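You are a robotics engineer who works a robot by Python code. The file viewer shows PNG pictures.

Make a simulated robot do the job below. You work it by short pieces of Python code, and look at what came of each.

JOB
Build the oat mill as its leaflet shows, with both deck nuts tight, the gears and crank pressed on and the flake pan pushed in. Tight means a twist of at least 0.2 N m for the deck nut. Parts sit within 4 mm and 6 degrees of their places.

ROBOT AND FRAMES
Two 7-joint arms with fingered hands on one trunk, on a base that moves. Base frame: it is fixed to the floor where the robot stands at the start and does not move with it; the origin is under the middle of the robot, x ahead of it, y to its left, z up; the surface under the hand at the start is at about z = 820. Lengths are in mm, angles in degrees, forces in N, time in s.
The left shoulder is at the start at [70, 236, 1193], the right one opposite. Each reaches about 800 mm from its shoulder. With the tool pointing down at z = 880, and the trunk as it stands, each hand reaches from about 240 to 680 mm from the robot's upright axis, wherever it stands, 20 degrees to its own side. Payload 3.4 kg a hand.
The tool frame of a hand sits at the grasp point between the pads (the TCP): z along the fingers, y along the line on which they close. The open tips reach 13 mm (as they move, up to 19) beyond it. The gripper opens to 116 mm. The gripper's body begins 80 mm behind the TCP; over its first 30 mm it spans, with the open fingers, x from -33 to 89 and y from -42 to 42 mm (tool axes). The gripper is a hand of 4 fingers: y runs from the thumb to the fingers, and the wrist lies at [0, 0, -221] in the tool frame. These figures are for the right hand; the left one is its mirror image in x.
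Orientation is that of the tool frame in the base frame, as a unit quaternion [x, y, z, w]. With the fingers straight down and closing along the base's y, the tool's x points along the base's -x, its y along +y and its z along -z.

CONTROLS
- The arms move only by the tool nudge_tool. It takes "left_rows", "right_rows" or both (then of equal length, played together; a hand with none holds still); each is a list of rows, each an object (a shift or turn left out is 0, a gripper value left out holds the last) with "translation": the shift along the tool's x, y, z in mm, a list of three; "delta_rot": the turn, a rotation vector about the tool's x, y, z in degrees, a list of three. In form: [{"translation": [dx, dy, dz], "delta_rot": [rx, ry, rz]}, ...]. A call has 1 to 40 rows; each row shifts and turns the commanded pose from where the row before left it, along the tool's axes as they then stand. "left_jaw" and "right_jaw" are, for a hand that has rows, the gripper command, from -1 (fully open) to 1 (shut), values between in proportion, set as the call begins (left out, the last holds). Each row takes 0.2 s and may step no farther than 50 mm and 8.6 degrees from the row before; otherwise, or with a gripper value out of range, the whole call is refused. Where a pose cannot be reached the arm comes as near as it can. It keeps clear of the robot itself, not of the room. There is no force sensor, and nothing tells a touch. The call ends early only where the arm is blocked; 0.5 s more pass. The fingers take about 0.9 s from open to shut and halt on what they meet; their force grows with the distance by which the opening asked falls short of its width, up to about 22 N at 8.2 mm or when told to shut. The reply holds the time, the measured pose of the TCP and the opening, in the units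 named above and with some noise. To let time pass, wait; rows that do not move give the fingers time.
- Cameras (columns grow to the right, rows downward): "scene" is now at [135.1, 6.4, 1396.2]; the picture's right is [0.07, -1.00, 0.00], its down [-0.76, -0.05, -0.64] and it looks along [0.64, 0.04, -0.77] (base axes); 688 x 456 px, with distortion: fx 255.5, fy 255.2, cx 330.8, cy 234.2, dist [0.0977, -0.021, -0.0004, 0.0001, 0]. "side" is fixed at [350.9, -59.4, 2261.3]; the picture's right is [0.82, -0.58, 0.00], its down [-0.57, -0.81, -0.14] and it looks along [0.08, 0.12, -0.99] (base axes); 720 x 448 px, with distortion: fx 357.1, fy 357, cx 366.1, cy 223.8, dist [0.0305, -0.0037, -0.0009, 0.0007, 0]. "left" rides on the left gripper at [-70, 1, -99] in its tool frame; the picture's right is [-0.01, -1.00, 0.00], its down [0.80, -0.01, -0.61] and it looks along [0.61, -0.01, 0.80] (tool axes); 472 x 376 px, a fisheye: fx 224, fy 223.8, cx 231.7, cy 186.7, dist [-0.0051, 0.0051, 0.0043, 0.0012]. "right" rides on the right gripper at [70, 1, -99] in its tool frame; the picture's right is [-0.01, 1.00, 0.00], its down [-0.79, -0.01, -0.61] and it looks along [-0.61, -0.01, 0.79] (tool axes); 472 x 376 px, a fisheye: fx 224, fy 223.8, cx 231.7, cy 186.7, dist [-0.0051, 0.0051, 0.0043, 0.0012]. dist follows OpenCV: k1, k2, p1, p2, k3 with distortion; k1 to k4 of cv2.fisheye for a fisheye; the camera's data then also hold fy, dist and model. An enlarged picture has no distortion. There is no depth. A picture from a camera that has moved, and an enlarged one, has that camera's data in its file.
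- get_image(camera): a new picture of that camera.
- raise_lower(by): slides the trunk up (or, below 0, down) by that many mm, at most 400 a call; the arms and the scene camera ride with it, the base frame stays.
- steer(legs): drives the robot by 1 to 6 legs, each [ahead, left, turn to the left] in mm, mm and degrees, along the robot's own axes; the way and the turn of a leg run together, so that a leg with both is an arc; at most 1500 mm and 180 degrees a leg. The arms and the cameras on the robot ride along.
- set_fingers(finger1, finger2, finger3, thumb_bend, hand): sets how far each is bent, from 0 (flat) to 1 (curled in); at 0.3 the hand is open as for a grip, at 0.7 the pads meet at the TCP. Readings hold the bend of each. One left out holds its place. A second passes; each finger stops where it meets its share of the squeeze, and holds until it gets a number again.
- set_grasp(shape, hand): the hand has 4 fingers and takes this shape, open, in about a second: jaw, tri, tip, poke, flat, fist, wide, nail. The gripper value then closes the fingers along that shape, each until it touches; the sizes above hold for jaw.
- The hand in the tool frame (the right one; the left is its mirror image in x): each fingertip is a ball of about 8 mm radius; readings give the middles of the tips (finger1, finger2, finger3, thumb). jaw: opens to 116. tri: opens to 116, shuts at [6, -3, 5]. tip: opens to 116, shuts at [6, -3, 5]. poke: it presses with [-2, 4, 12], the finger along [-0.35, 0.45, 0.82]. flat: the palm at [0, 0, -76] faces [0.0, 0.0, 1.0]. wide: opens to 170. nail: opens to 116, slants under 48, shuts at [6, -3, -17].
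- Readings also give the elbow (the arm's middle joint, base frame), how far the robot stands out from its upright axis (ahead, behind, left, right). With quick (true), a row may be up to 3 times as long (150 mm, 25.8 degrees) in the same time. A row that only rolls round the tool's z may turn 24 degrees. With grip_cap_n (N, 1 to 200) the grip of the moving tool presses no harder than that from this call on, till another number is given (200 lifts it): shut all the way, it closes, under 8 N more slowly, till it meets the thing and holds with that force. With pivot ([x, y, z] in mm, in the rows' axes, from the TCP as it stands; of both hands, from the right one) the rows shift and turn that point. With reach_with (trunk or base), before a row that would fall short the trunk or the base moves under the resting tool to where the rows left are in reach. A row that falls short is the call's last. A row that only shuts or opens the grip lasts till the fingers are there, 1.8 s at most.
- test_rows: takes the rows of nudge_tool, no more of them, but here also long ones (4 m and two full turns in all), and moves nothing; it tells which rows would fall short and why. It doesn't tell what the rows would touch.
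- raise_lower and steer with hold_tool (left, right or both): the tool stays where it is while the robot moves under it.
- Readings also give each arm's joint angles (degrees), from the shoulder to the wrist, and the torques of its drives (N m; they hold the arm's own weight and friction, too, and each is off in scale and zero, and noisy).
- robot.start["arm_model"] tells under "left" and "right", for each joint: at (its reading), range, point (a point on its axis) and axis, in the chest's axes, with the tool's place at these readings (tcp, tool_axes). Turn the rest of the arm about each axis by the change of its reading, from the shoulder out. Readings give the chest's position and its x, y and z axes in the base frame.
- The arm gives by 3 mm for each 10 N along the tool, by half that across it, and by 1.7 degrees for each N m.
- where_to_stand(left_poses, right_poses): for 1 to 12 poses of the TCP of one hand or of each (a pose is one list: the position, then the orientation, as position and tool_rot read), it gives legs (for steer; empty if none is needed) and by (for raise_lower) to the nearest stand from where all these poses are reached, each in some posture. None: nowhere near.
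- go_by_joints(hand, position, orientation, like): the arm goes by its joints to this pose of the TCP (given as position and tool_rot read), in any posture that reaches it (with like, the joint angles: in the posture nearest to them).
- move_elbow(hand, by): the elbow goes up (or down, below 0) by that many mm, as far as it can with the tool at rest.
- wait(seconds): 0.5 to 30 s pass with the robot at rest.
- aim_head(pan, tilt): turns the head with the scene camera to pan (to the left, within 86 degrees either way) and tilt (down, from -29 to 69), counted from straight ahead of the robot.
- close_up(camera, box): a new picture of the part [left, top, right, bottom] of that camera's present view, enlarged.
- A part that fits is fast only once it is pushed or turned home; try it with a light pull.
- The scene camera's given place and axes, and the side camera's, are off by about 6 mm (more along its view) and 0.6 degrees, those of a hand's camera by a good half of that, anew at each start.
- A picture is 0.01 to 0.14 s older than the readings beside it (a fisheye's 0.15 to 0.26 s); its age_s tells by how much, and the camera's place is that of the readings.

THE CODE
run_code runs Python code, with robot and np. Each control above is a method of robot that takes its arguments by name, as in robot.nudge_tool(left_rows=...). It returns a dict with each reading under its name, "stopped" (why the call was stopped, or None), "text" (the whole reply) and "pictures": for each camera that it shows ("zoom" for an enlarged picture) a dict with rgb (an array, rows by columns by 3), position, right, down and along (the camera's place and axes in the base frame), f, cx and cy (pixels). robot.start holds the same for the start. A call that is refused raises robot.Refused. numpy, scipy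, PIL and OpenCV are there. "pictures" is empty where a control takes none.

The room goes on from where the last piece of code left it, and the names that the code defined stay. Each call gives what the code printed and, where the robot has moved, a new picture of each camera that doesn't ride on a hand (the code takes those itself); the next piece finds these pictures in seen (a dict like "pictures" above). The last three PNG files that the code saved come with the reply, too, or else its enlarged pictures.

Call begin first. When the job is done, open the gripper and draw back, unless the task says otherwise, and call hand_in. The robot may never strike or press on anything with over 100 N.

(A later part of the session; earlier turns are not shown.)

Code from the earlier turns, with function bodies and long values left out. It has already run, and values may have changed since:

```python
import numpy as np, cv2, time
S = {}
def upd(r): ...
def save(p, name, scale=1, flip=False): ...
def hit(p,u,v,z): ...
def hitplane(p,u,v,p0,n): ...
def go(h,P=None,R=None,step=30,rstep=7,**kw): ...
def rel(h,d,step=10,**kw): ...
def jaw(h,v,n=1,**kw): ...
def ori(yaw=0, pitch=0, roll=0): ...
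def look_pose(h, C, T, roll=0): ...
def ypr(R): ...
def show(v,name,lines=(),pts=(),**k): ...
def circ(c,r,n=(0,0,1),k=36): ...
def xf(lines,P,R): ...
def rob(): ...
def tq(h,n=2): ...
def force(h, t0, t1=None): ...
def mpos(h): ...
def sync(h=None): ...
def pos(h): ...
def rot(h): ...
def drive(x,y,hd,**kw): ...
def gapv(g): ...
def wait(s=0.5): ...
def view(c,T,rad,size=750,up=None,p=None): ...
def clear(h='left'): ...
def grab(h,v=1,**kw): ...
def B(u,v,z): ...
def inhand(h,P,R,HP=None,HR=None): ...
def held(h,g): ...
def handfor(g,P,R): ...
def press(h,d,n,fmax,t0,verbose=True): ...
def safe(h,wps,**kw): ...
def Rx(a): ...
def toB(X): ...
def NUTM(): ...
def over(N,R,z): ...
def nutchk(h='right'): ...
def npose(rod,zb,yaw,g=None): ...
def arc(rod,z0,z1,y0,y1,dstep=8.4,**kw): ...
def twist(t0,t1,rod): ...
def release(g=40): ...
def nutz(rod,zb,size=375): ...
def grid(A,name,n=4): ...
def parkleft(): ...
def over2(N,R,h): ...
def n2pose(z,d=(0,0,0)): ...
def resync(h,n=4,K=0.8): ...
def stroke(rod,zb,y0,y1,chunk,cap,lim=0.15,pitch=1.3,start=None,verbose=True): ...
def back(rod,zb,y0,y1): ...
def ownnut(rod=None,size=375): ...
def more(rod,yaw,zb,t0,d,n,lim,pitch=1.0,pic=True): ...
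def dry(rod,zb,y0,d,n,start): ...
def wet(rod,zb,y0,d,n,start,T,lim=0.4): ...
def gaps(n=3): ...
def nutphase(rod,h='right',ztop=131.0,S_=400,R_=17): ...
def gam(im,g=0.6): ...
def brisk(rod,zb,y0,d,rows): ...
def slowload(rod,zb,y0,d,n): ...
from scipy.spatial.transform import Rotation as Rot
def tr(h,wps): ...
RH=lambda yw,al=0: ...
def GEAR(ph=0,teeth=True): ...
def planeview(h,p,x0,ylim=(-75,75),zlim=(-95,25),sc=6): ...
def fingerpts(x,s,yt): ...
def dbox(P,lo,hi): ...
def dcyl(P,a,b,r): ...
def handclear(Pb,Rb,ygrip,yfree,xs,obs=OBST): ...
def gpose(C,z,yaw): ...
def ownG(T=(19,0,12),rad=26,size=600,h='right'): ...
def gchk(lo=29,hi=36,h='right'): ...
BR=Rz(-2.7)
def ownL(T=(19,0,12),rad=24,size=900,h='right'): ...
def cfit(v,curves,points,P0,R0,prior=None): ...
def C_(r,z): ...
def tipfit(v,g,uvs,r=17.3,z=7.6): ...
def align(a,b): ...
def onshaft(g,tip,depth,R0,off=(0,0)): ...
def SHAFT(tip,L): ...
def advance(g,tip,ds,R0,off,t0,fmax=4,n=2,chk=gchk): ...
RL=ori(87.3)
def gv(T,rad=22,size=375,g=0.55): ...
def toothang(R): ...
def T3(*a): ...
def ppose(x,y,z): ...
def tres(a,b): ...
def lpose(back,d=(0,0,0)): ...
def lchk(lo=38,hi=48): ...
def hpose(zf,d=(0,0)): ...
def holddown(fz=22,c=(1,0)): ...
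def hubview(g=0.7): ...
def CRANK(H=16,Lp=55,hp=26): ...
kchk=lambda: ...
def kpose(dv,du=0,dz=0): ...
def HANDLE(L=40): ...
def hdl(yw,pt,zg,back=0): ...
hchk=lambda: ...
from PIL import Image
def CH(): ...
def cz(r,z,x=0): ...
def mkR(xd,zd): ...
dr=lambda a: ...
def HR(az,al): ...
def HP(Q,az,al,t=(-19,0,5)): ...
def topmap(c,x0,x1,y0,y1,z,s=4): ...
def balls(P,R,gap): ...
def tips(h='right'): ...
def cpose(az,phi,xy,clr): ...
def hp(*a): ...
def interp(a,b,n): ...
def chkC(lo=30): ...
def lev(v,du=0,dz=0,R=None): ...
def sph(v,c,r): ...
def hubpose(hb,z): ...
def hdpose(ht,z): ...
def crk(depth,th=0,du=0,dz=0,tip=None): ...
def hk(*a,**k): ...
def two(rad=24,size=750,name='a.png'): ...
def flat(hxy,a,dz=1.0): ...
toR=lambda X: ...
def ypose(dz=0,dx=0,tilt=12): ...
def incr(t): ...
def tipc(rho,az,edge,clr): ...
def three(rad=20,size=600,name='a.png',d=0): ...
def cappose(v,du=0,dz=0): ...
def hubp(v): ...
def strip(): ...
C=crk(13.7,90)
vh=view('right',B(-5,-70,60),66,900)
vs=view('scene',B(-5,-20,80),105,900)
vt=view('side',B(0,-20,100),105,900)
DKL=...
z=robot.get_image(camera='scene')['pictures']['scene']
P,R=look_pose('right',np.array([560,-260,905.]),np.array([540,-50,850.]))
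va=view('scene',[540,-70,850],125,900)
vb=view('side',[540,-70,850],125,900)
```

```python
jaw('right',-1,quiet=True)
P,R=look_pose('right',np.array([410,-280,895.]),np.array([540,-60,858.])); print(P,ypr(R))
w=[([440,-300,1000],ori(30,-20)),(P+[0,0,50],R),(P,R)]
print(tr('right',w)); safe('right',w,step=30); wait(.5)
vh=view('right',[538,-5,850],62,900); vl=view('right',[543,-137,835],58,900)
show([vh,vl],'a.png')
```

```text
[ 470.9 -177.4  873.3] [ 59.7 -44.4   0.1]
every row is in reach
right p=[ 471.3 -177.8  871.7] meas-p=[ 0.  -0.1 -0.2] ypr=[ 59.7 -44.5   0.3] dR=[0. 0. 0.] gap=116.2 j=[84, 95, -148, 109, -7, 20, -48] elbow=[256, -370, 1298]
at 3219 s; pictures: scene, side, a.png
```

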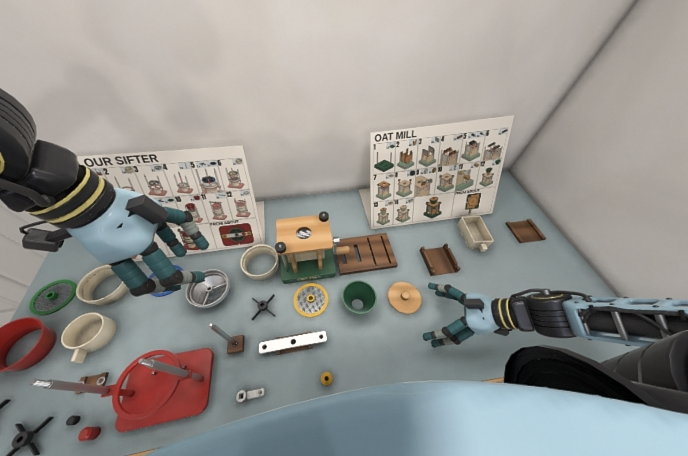

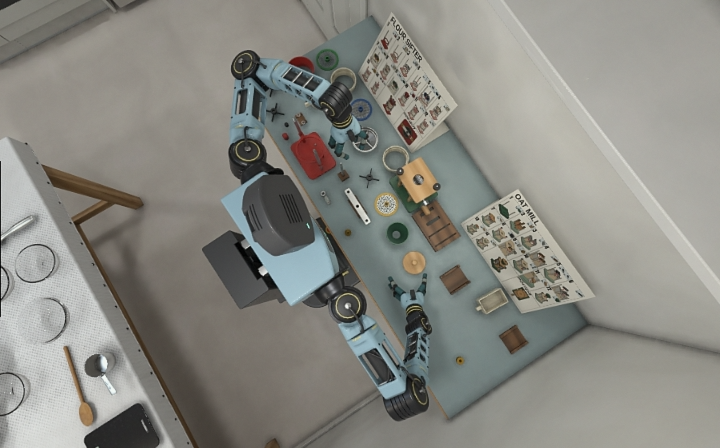

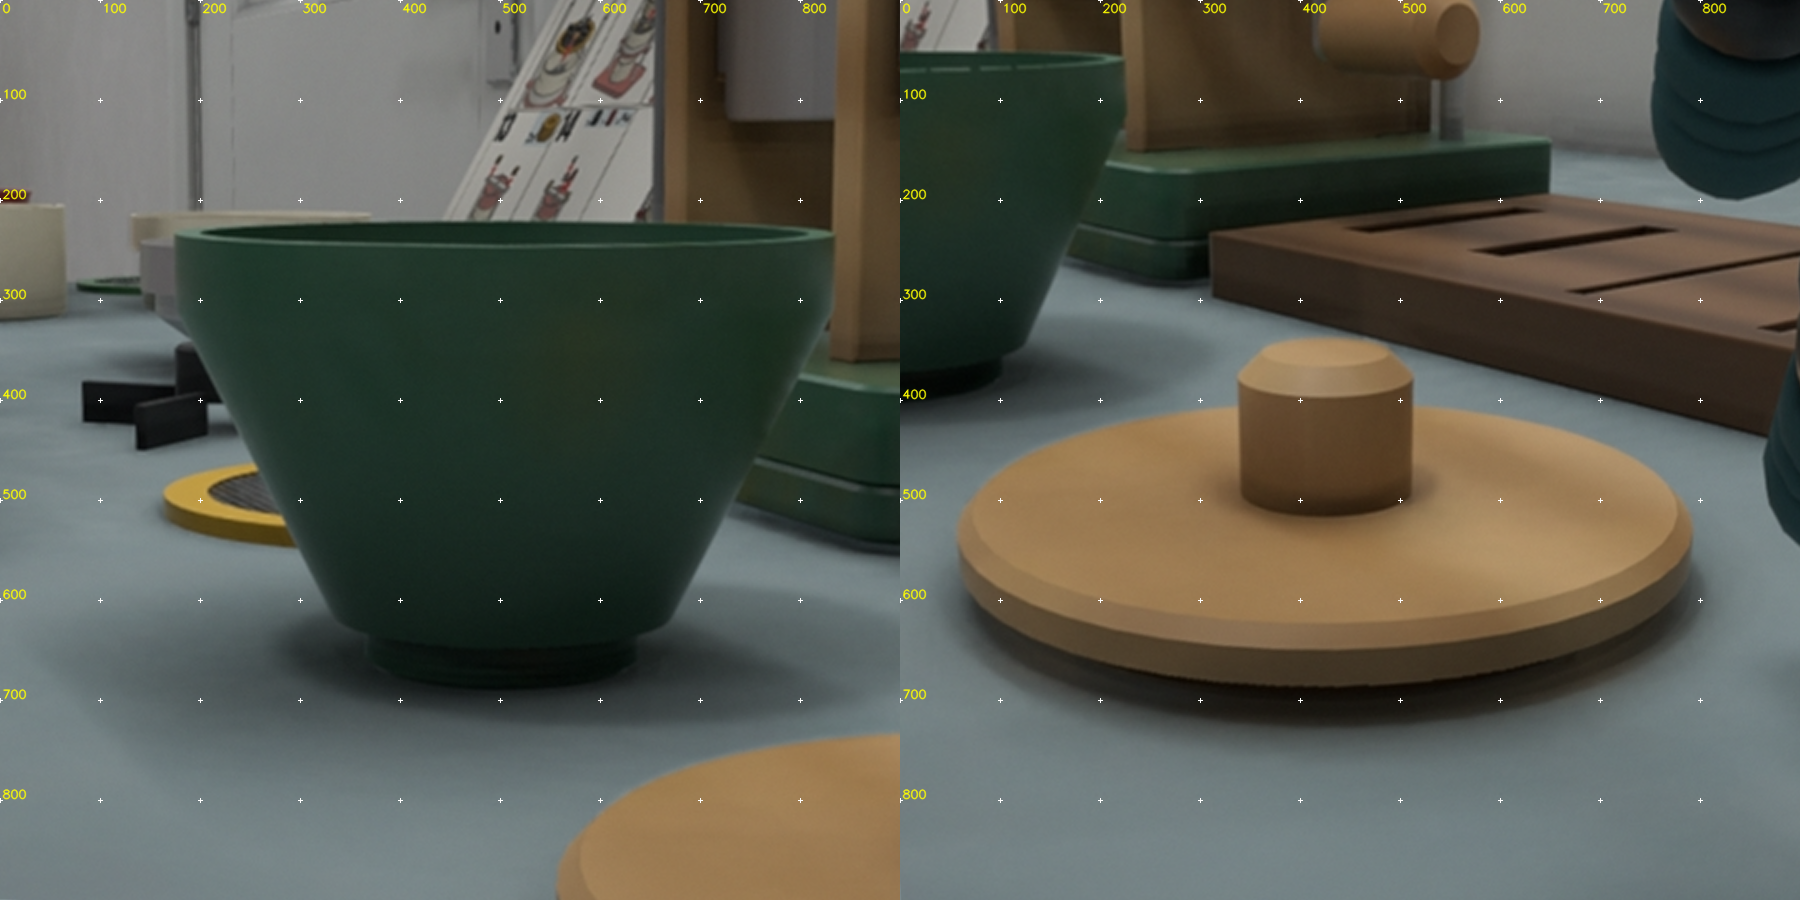

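```python
HT=T3((vh,505,234),(va,244,538),(vb,213,414)); print('hopper top',HT)
LTp=T3((vl,425,351),(va,635,317),(vb,692,456)); print('knob top',LTp)
def prof(v,c,pts):
    n=np.r_[(c-v['position'])[:2],0]; n/=np.linalg.norm(n)
    for q in pts:
        X=hitplane(v,*q,c,n); print(q,'r',np.linalg.norm((X-c)[:2]).round(1),'z',(X[2]-820).round(1))
prof(vh,HT,[(175,237),(834,236),(178,305),(830,305),(336,619),(671,620),(368,640),(637,640),(369,660),(636,660),(380,673)])
prof(vl,LTp,[(338,380),(513,380),(340,497),(512,497),(362,352),(72,503),(778,503),(57,530),(793,530),(59,555)])
print(np.linalg.norm(hit(vb,213,262,HT[2])-hit(vb,213,564,HT[2]))/2,np.linalg.norm(hit(vb,49,414,HT[2])-hit(vb,378,414,HT[2]))/2)
```

```text
hopper top [545.9  -4.9 879.2]
knob top [ 538.5 -137.3  848.8]
(175, 237) r 45.1 z 59.1
(834, 236) r 45.5 z 59.3
(178, 305) r 44.8 z 49.7
(830, 305) r 45.2 z 49.8
(336, 619) r 23.2 z 5.4
(671, 620) r 24.0 z 5.5
(368, 640) r 18.7 z 2.4
(637, 640) r 19.2 z 2.6
(369, 660) r 18.6 z -0.5
(636, 660) r 19.1 z -0.3
(380, 673) r 17.0 z -2.4
(338, 380) r 10.9 z 25.1
(513, 380) r 11.0 z 25.0
(340, 497) r 10.9 z 9.8
(512, 497) r 11.1 z 9.6
(362, 352) r 7.8 z 28.7
(72, 503) r 45.1 z 9.1
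(778, 503) r 45.3 z 8.6
(57, 530) r 47.2 z 5.5
(793, 530) r 47.4 z 5.0
(59, 555) r 47.2 z 2.1
41.514252550733225 44.76327957517343
at 3219 s; pictures: none, as the robot has not moved
```

```python
def HOP(): return [cz(45,62),cz(41.5,62),cz(45,52),cz(23.5,8),cz(19,8),cz(19,2),cz(17,0),cz(15.5,0)]
def LID(): return [cz(41,0),cz(47.3,5),cz(47.3,8.5),cz(45.2,12),cz(11,12.6),cz(11,28),cz(7.8,32)]
HPc=np.array([HT[0],HT[1],820.]); RG=ori(35,0)
w=[(pos('right')+[-10,-20,70],rot('right')),([500,-100,985],ori(45,-15)),(HPc+[0,0,135],RG)]
print(tr('right',w+[(HPc+[0,0,61],RG),(HPc+[0,0,230],RG),(B(1.8,-.7,200),RG),(B(1.8,-.7,170),RG)]))
safe('right',w,step=30); resync('right',n=2)
go('right',HPc+[0,0,95],RG,step=12,quiet=True); wait(.5)
vh=view('right',HPc+[0,0,50],75,800); vs=view('scene',HPc+[0,0,50],85,800)
show([vh,vs],'a.png',[xf(HOP(),HPc,Rot.identity())]); print(mpos('right')-pos('right'))
```

```text
right hand would fall short: row 3 (row 3: joint 4 at its end (1 is at the shoulder); short by 26.0 mm and 8.0 degrees; another posture of the arm reaches the last pose; with reach_with the robot looks for a place from which the rows are in reach)
right hand would fall short: row 6 (row 6: joint 4 at its end (1 is at the shoulder); short by 27.0 mm and 8.0 degrees; another posture of the arm reaches the last pose; with reach_with the robot looks for a place from which the rows are in reach)
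Traceback (most recent call last):
  File "code380", line 7, in <module>
    safe('right',w,step=30); resync('right',n=2)
    ~~~~^^^^^^^^^^^^^^^^^^^
  File "code80", line 8, in safe
    if 'every row is in reach' not in t: print(t.split('\n')[0]); raise Stop('reach')
                                                                  ^^^^^^^^^^^^^^^^^^^
Stop: reach
at 3219 s; pictures: scene, side
```

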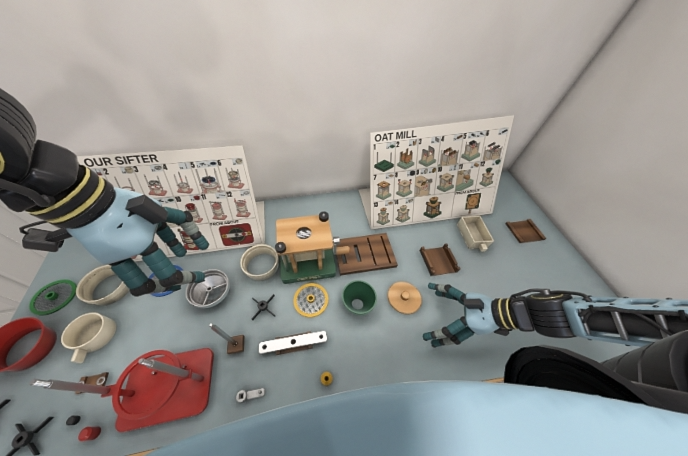

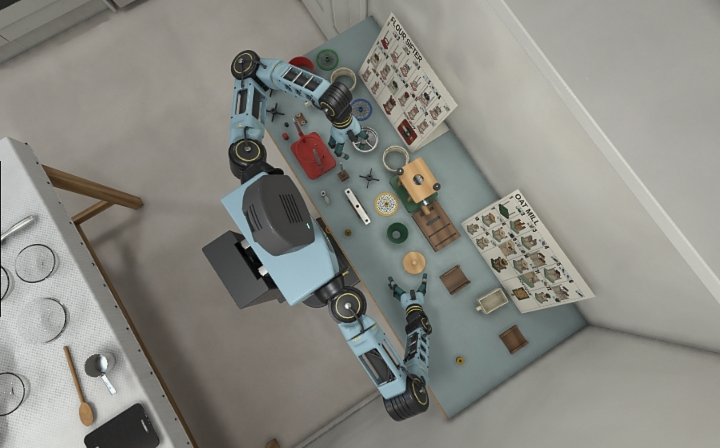

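```python
safe('right',[(pos('right')+[30,-30,75],ori(55,-35))],step=20,quiet=True)
drive(122,140,0); sync(); print(rob(),pos('right'),pos('left'),clear('left'))
w=[([500,-150,965],ori(45,-15)),(HPc+[0,0,135],RG)]
print(tr('right',w+[(HPc+[0,0,61],RG),(HPc+[0,0,230],RG),(B(1.8,-.7,200),RG),(B(1.8,-.7,170),RG)]))
safe('right',w,step=30); resync('right',n=2)
go('right',HPc+[0,0,95],RG,step=12,quiet=True); wait(.5)
vh=view('right',HPc+[0,0,50],75,800); vs=view('scene',HPc+[0,0,50],85,800)
show([vh,vs],'a.png',[xf(HOP(),HPc,Rot.identity())]); print(mpos('right')-pos('right'))
```

```text
robot [129.7 139.   -0.3] None out [408.0, 263.0, 534.0, 566.0]
right p=[ 430.7 -207.3  946.9] meas-p=[0. 0. 0.] ypr=[ 55.2 -34.8  -0.2] dR=[0. 0. 0.] gap=116.2 j=[55, 107, -103, 123, -61, 23, 16] elbow=[149, -365, 1346]
left p=[ 471.5  288.2 1180.3] meas-p=[0. 0. 0.] ypr=[89.3 15.   0.6] dR=[0. 0. 0.] gap=39.4 j=[70, 61, -53, 132, -78, 96, 70] elbow=[345, 603, 1285]
[129.7 139.   -0.3] [ 430.7 -207.3  946.9] [ 471.5  288.2 1180.3] [188, 196, 97]
every row is in reach
right p=[546.3  -5.1 956.1] meas-p=[ 0.1 -0.1  0.2] ypr=[35.1 -0.1 -0.1] dR=[-0. -0.  0.] gap=116.2 j=[59, 43, -80, 108, -115, 86, 119] elbow=[388, -265, 1213]
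[ 0.4 -0.1 -0.4]
at 3229 s; pictures: scene, side, a.png
```

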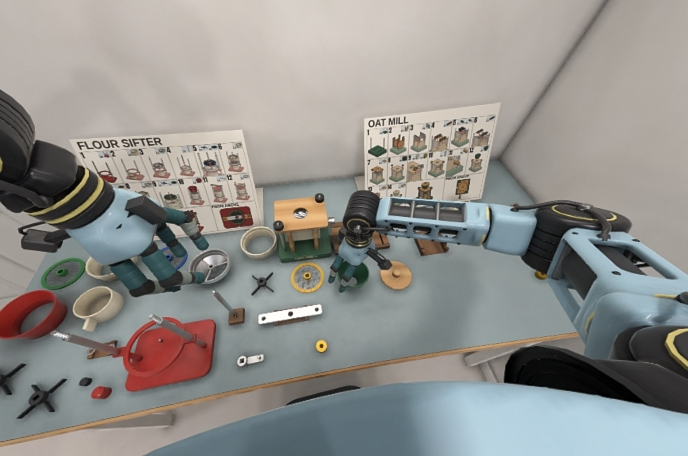

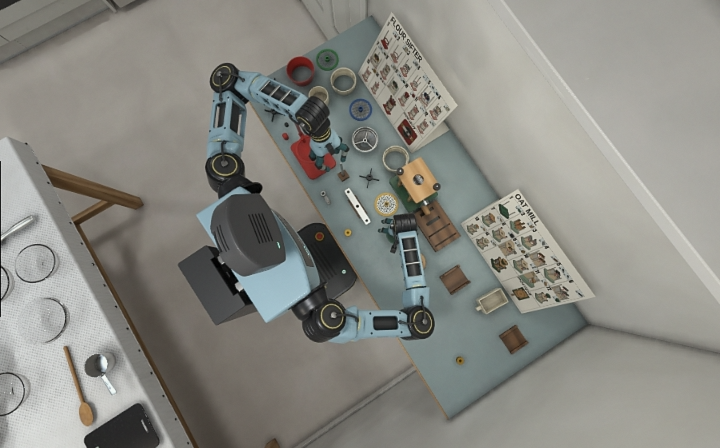

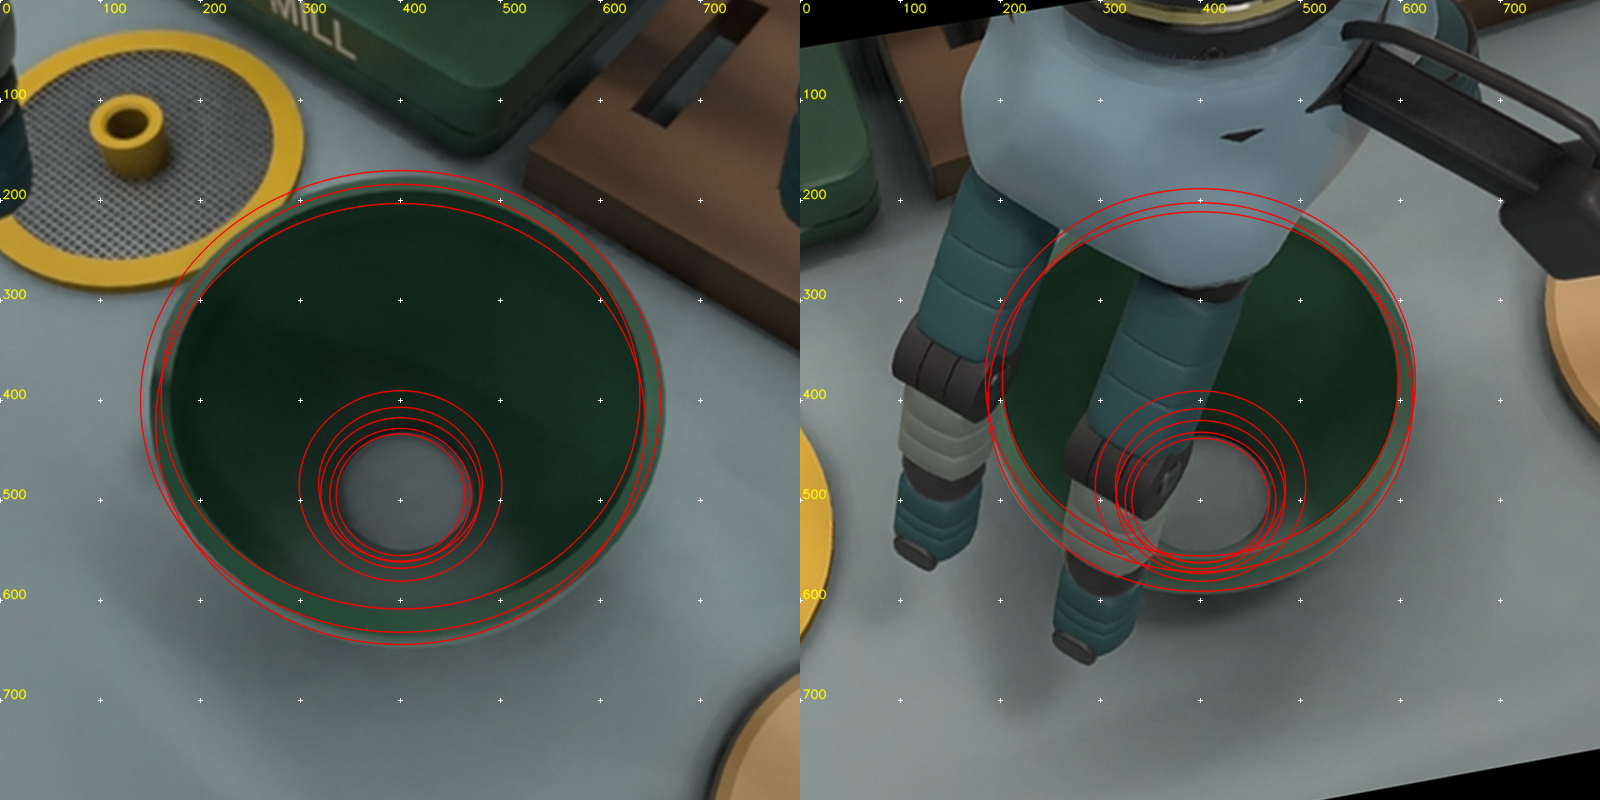

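```python
import inspect
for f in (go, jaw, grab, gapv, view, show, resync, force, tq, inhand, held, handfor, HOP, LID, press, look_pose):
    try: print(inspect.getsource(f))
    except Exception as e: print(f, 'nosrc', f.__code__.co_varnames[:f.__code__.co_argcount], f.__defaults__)
print(pos('right'), ypr(rot('right')))
print(S.keys())
```

```text
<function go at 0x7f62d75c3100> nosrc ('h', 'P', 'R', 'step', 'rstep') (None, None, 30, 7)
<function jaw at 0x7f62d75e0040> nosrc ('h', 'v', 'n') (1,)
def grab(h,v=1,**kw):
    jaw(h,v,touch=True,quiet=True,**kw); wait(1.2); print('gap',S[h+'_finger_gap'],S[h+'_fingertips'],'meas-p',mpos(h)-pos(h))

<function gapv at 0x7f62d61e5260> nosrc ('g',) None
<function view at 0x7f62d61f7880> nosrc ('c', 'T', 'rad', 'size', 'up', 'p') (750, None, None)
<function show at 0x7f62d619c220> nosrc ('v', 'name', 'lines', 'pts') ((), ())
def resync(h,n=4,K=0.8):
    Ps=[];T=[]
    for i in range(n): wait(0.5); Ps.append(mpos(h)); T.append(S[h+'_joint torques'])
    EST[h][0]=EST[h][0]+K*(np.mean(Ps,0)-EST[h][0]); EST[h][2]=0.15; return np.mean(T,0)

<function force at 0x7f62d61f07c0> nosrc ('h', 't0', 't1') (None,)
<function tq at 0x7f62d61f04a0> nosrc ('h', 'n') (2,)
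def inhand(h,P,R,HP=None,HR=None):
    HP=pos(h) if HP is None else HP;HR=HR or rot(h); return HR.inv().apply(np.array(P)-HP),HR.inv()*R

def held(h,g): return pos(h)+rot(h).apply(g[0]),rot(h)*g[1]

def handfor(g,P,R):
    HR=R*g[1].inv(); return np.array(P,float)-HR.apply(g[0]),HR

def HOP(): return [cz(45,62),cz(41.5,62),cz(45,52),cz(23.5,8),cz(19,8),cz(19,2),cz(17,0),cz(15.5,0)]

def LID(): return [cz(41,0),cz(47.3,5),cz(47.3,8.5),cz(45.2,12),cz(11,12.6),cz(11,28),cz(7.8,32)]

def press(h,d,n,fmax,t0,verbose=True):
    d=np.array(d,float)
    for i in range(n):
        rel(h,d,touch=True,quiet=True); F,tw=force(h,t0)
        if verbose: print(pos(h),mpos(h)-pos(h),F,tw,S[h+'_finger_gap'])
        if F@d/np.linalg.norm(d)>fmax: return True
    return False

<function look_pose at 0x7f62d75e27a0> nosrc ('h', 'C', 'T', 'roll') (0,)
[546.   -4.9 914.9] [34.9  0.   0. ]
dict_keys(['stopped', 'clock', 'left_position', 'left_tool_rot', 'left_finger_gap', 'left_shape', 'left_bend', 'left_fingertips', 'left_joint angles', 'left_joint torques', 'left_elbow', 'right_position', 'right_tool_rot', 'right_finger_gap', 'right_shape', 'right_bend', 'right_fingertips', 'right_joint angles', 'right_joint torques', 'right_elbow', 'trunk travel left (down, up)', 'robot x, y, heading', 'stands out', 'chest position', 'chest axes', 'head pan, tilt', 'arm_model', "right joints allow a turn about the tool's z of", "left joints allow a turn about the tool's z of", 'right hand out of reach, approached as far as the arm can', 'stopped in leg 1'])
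at 3229 s; pictures: none, as the robot has not moved
```

```python
def hopat(P,R=Rot.identity()): return [np.array(P)+R.apply(l) for l in HOP()]
v1=view('right',HPc+[0,0,45],80,600); v2=view('scene',HPc+[0,0,45],110,600)
show(v1,'a.png',[hopat(HPc)]); show(v2,'b.png',[hopat(HPc)])
print(S['right_fingertips'],S['right_finger_gap'])
```

```text
[[18.2, 65.6, 4.9], [-18.3, 66.2, 4.7], [-18.1, -66.0, 4.7], [18.7, -66.2, 5.6]] 116.2
at 3229 s; pictures: a.png, b.png
```

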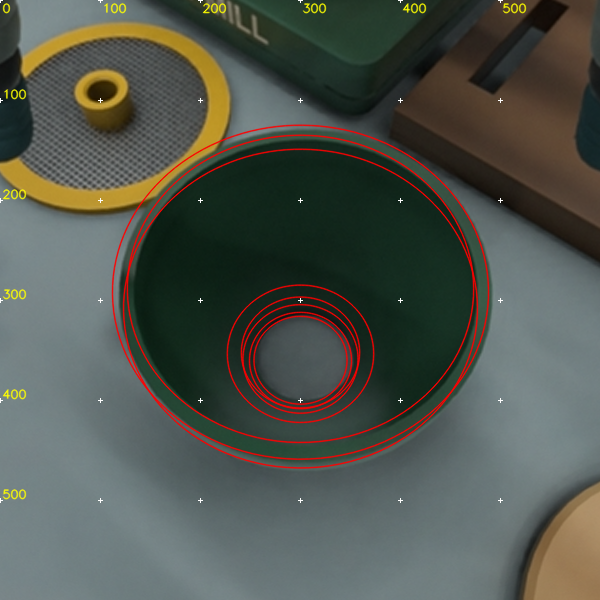

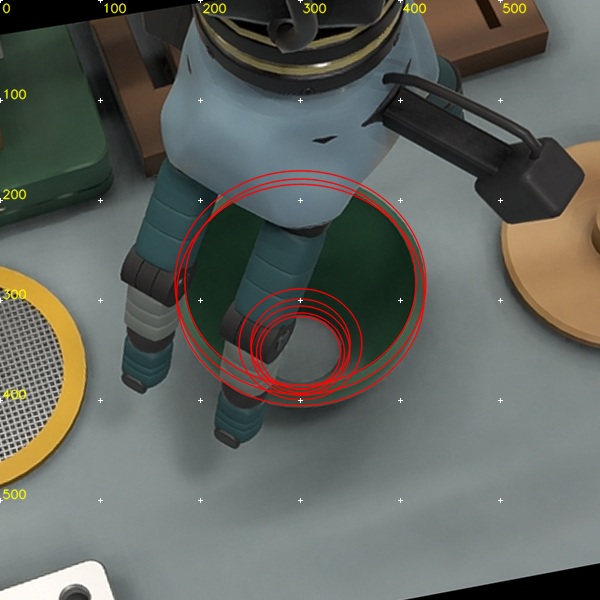

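```python
jaw('right',gapv(102),quiet=True)
off=RG.apply([0.5,0.8,0]); 
go('right',HPc+off+[0,0,75],RG,quiet=True)
go('right',HPc+off+[0,0,62.5],RG,step=8,quiet=True)
t0=resync('right'); print(pos('right'),mpos('right'),S['right_fingertips'],S['right_finger_gap'])
v1=view('right',HPc+[0,0,50],95,600); v2=view('scene',HPc+[0,0,45],110,600)
show(v1,'a.png',[hopat(HPc)]); show(v2,'b.png',[hopat(HPc)])
```

```text
[544.4  -4.8 881.1] [544.3  -4.9 880.9] [[18.7, 59.1, 4.3], [-18.7, 58.5, 5.3], [-18.9, -59.1, 5.3], [18.5, -60.3, 5.3]] 101.6
at 3234 s; pictures: scene, side, a.png, b.png
```

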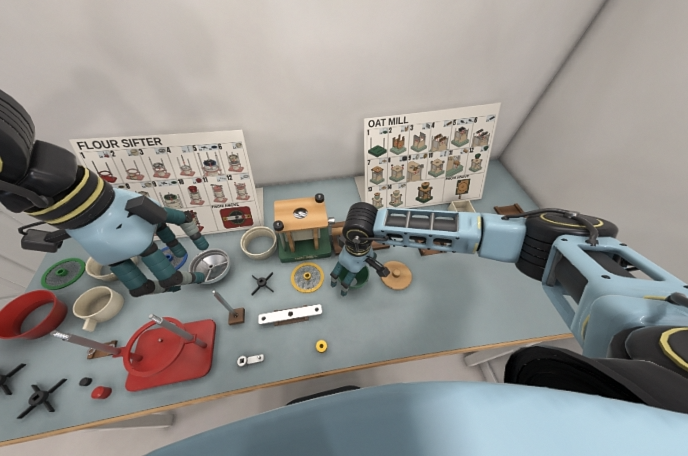

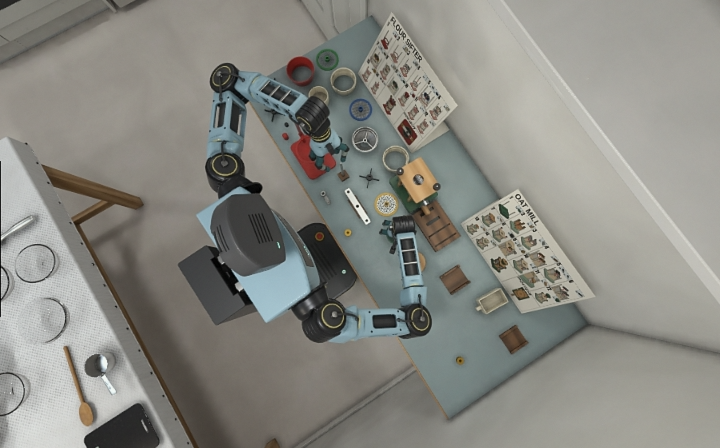

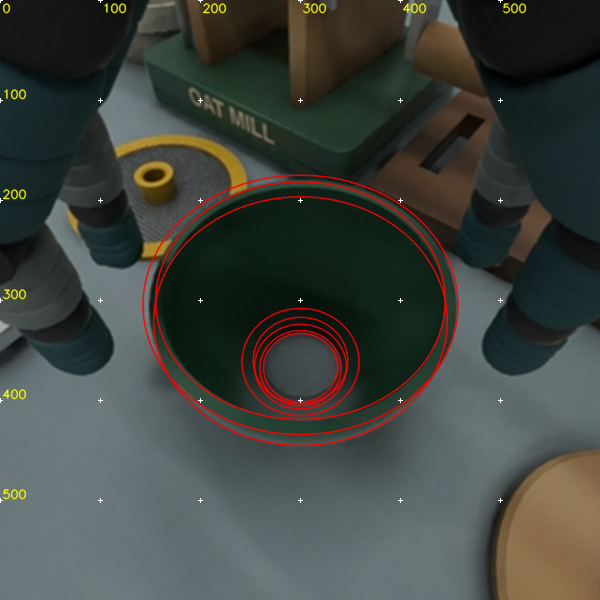

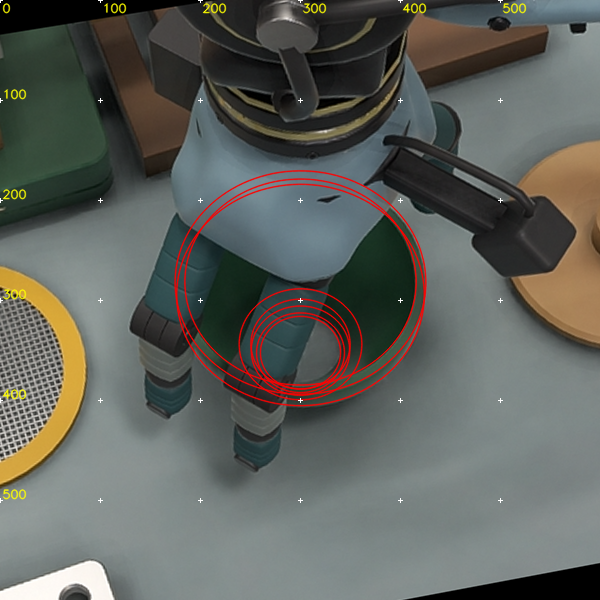

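```python
jaw('right',gapv(90),touch=True,quiet=True)
grab('right',grip_cap_n=14)
v1=view('right',HPc+[0,0,50],95,600); show(v1,'a.png',[hopat(HPc)])
gH=inhand('right',HPc,Rot.identity()); print(gH[0])
for i in range(2):
    rel('right',[0,0,6],touch=True,quiet=True)
wait(1.5); print(S['right_finger_gap'],S['right_fingertips'])
P,R=held('right',gH)
v1=view('right',P+[0,0,50],95,600); show(v1,'b.png',[hopat(P,R)])
```

```text
gap 75.0 [[18.6, 45.4, 5.2], [-19.3, 47.4, 5.3], [-18.4, -46.0, 5.1], [18.9, -45.0, 5.1]] meas-p [-0.1  0.  -0.3]
[-1.2 -0.9 61.1]
75.0 [[18.6, 45.4, 5.2], [-19.3, 47.4, 5.3], [-18.4, -46.0, 5.1], [18.9, -45.0, 5.1]]
at 3240 s; pictures: scene, side, a.png, b.png
```

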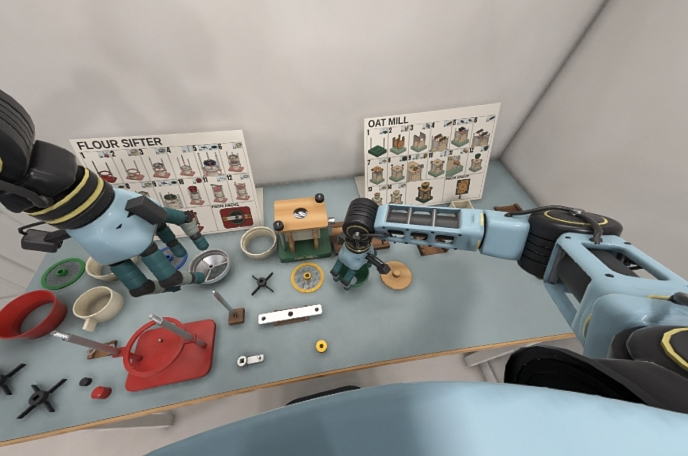

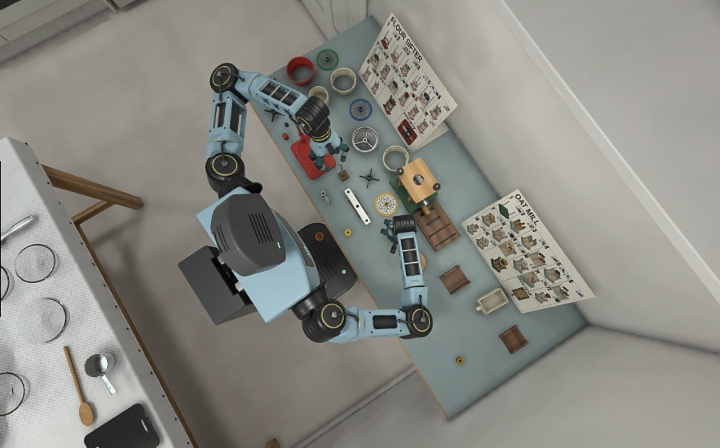

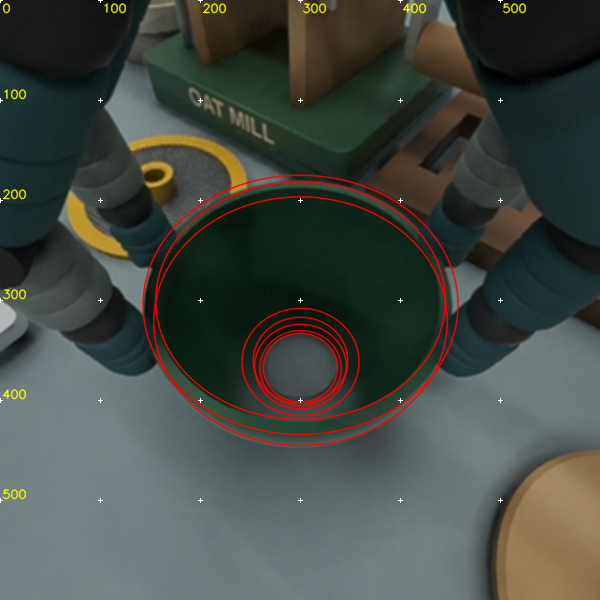

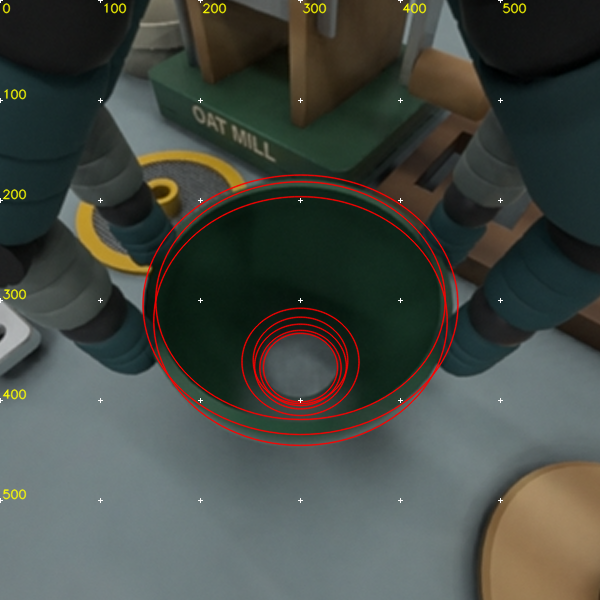

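```python
wait(4); print(S['right_finger_gap'],S['right_fingertips'])
P,R=held('right',gH)
v1=view('right',P+[0,0,40],70,700); show(v1,'a.png',[hopat(P,R)]); save(v1['rgb'],'b.png') if False else None
```

```text
74.9 [[18.6, 45.4, 5.2], [-19.3, 47.4, 5.3], [-18.4, -46.0, 5.1], [18.9, -45.0, 5.1]]
at 3244 s; pictures: scene, side, a.png
```

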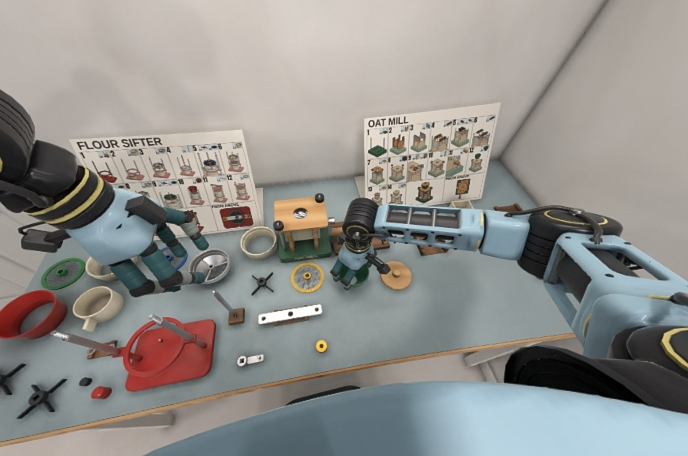

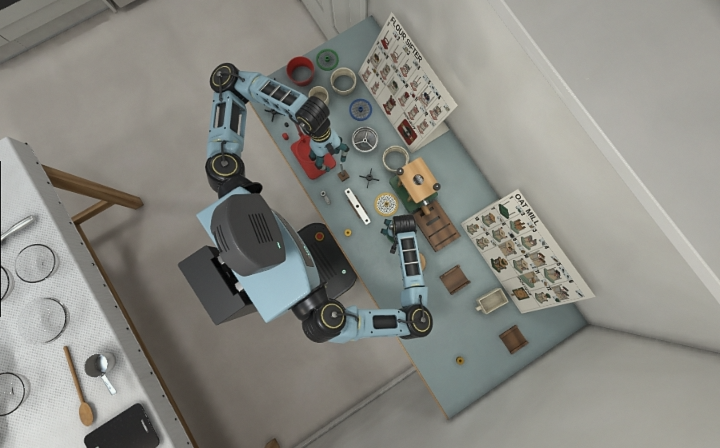

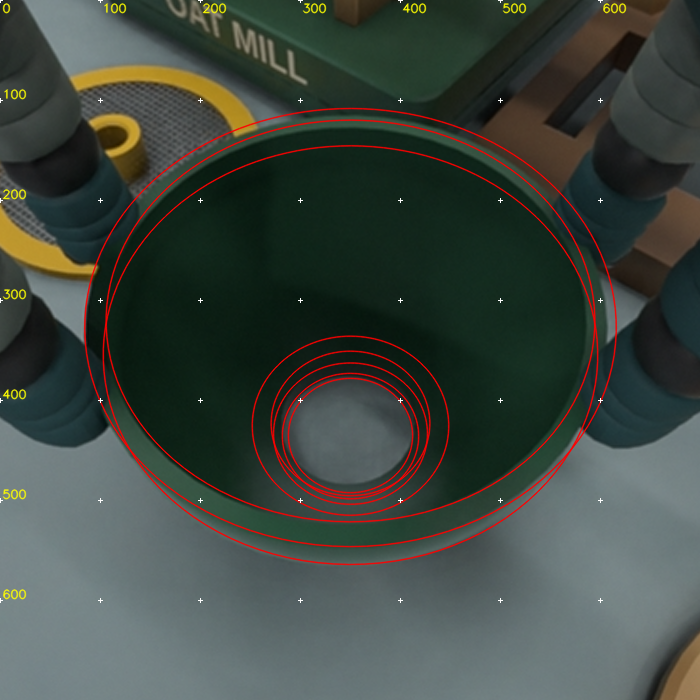

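```python
go('right',HPc+[0,0,245],RG,step=20,quiet=True)
print(S['right_finger_gap'])
P,R=held('right',gH)
v2=view('scene',P+[0,0,35],100,600); show(v2,'c.png',[hopat(P,R)])
Pt,Rt=handfor(gH,B(1.8,-0.7,150),Rot.identity()); print(Pt,ypr(Rt))
go('right',Pt,RG,step=15,quiet=True)
t0=resync('right')
print(S['right_finger_gap'],pos('right'),mpos('right'))
P,R=held('right',gH)
dh=[B(1.8,-0.7,117)+cz(20,0)]
v1=view('right',P+[0,0,20],80,700); show(v1,'a.png',[hopat(P,R),dh])
v2=view('scene',P+[0,0,10],100,700); show(v2,'b.png',[hopat(P,R),dh])
```

```text
74.9
[ 712.6  109.2 1061.1] [35.  0.  0.]
75.0 [ 713.1  108.6 1061. ] [ 713.2  108.5 1061. ]
at 3252 s; pictures: scene, side, c.png, a.png, b.png
```

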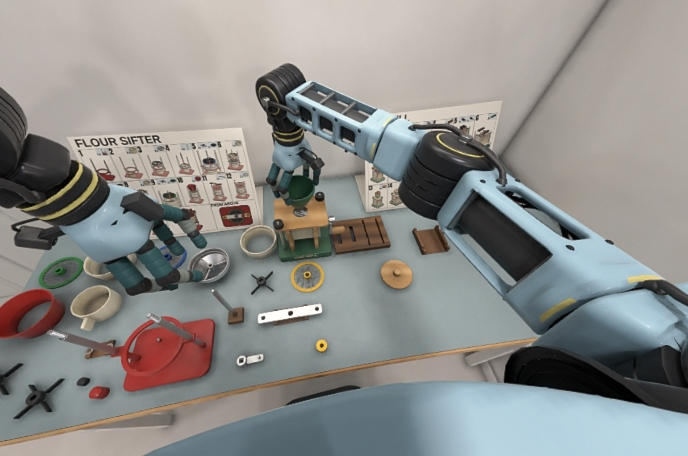

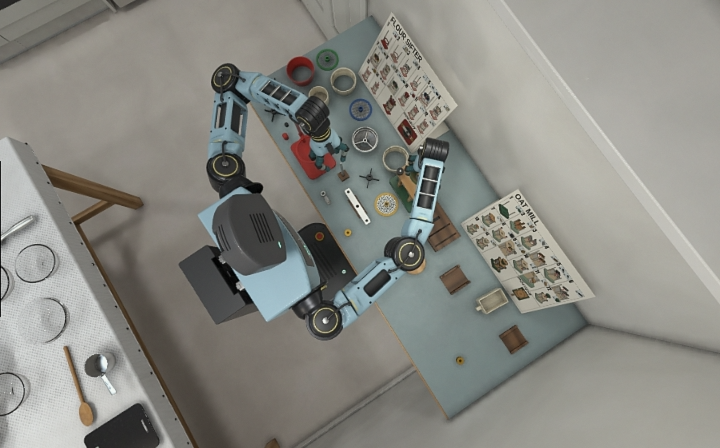

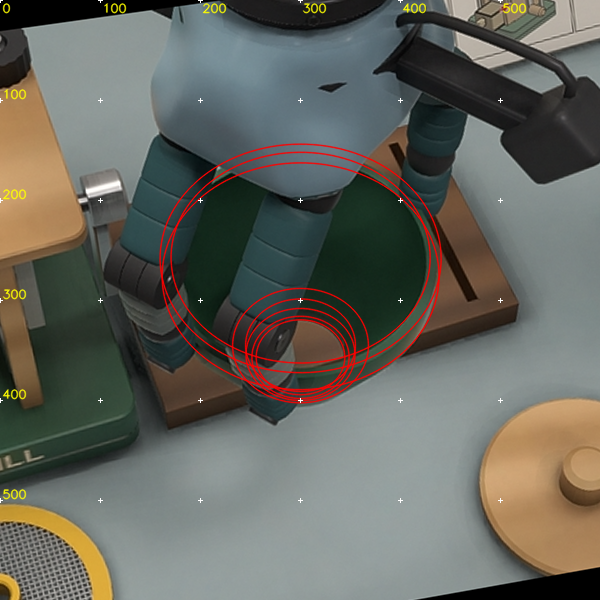

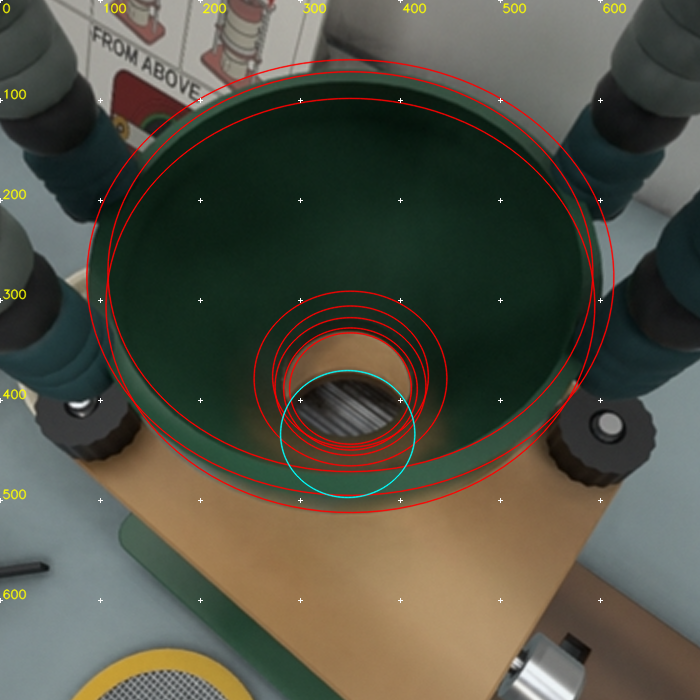

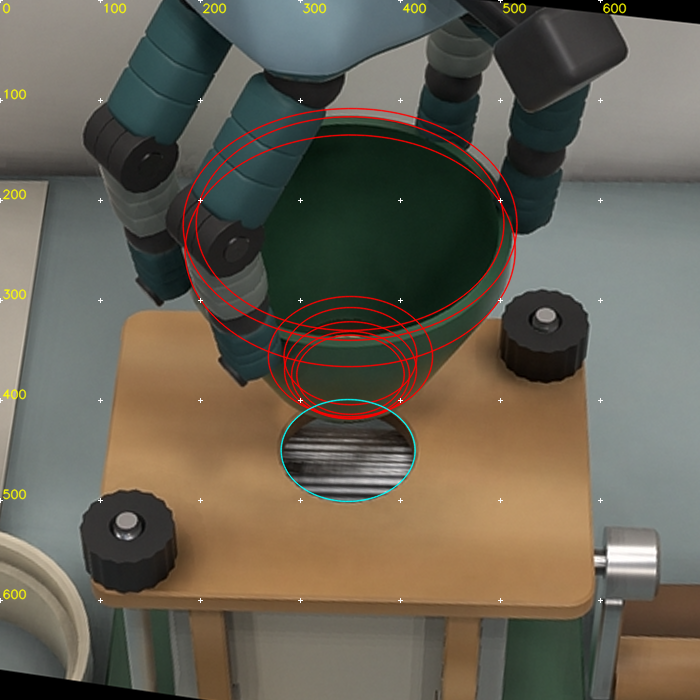

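```python
Pt,Rt=handfor(gH,B(1.8,-0.7,123),Rot.identity())
go('right',Pt,RG,step=10,quiet=True)
t0=resync('right')
print(S['right_finger_gap'],pos('right'),mpos('right'))
P,R=held('right',gH); print(toB(P))
v1=view('right',P+[0,0,0],40,600); 
v2=view('scene',P+[0,0,5],50,600); v3=view('left',P+[0,0,5],70,600)
show([v1,v2,v3],'a.png'); show([v1,v2,v3],'b.png',[hopat(P,R),dh])
```

```text
75.0 [ 712.1  110.8 1033.9] [ 712.   111.1 1033.9]
[  1.2   0.9 122.8]
at 3256 s; pictures: scene, side, a.png, b.png
```

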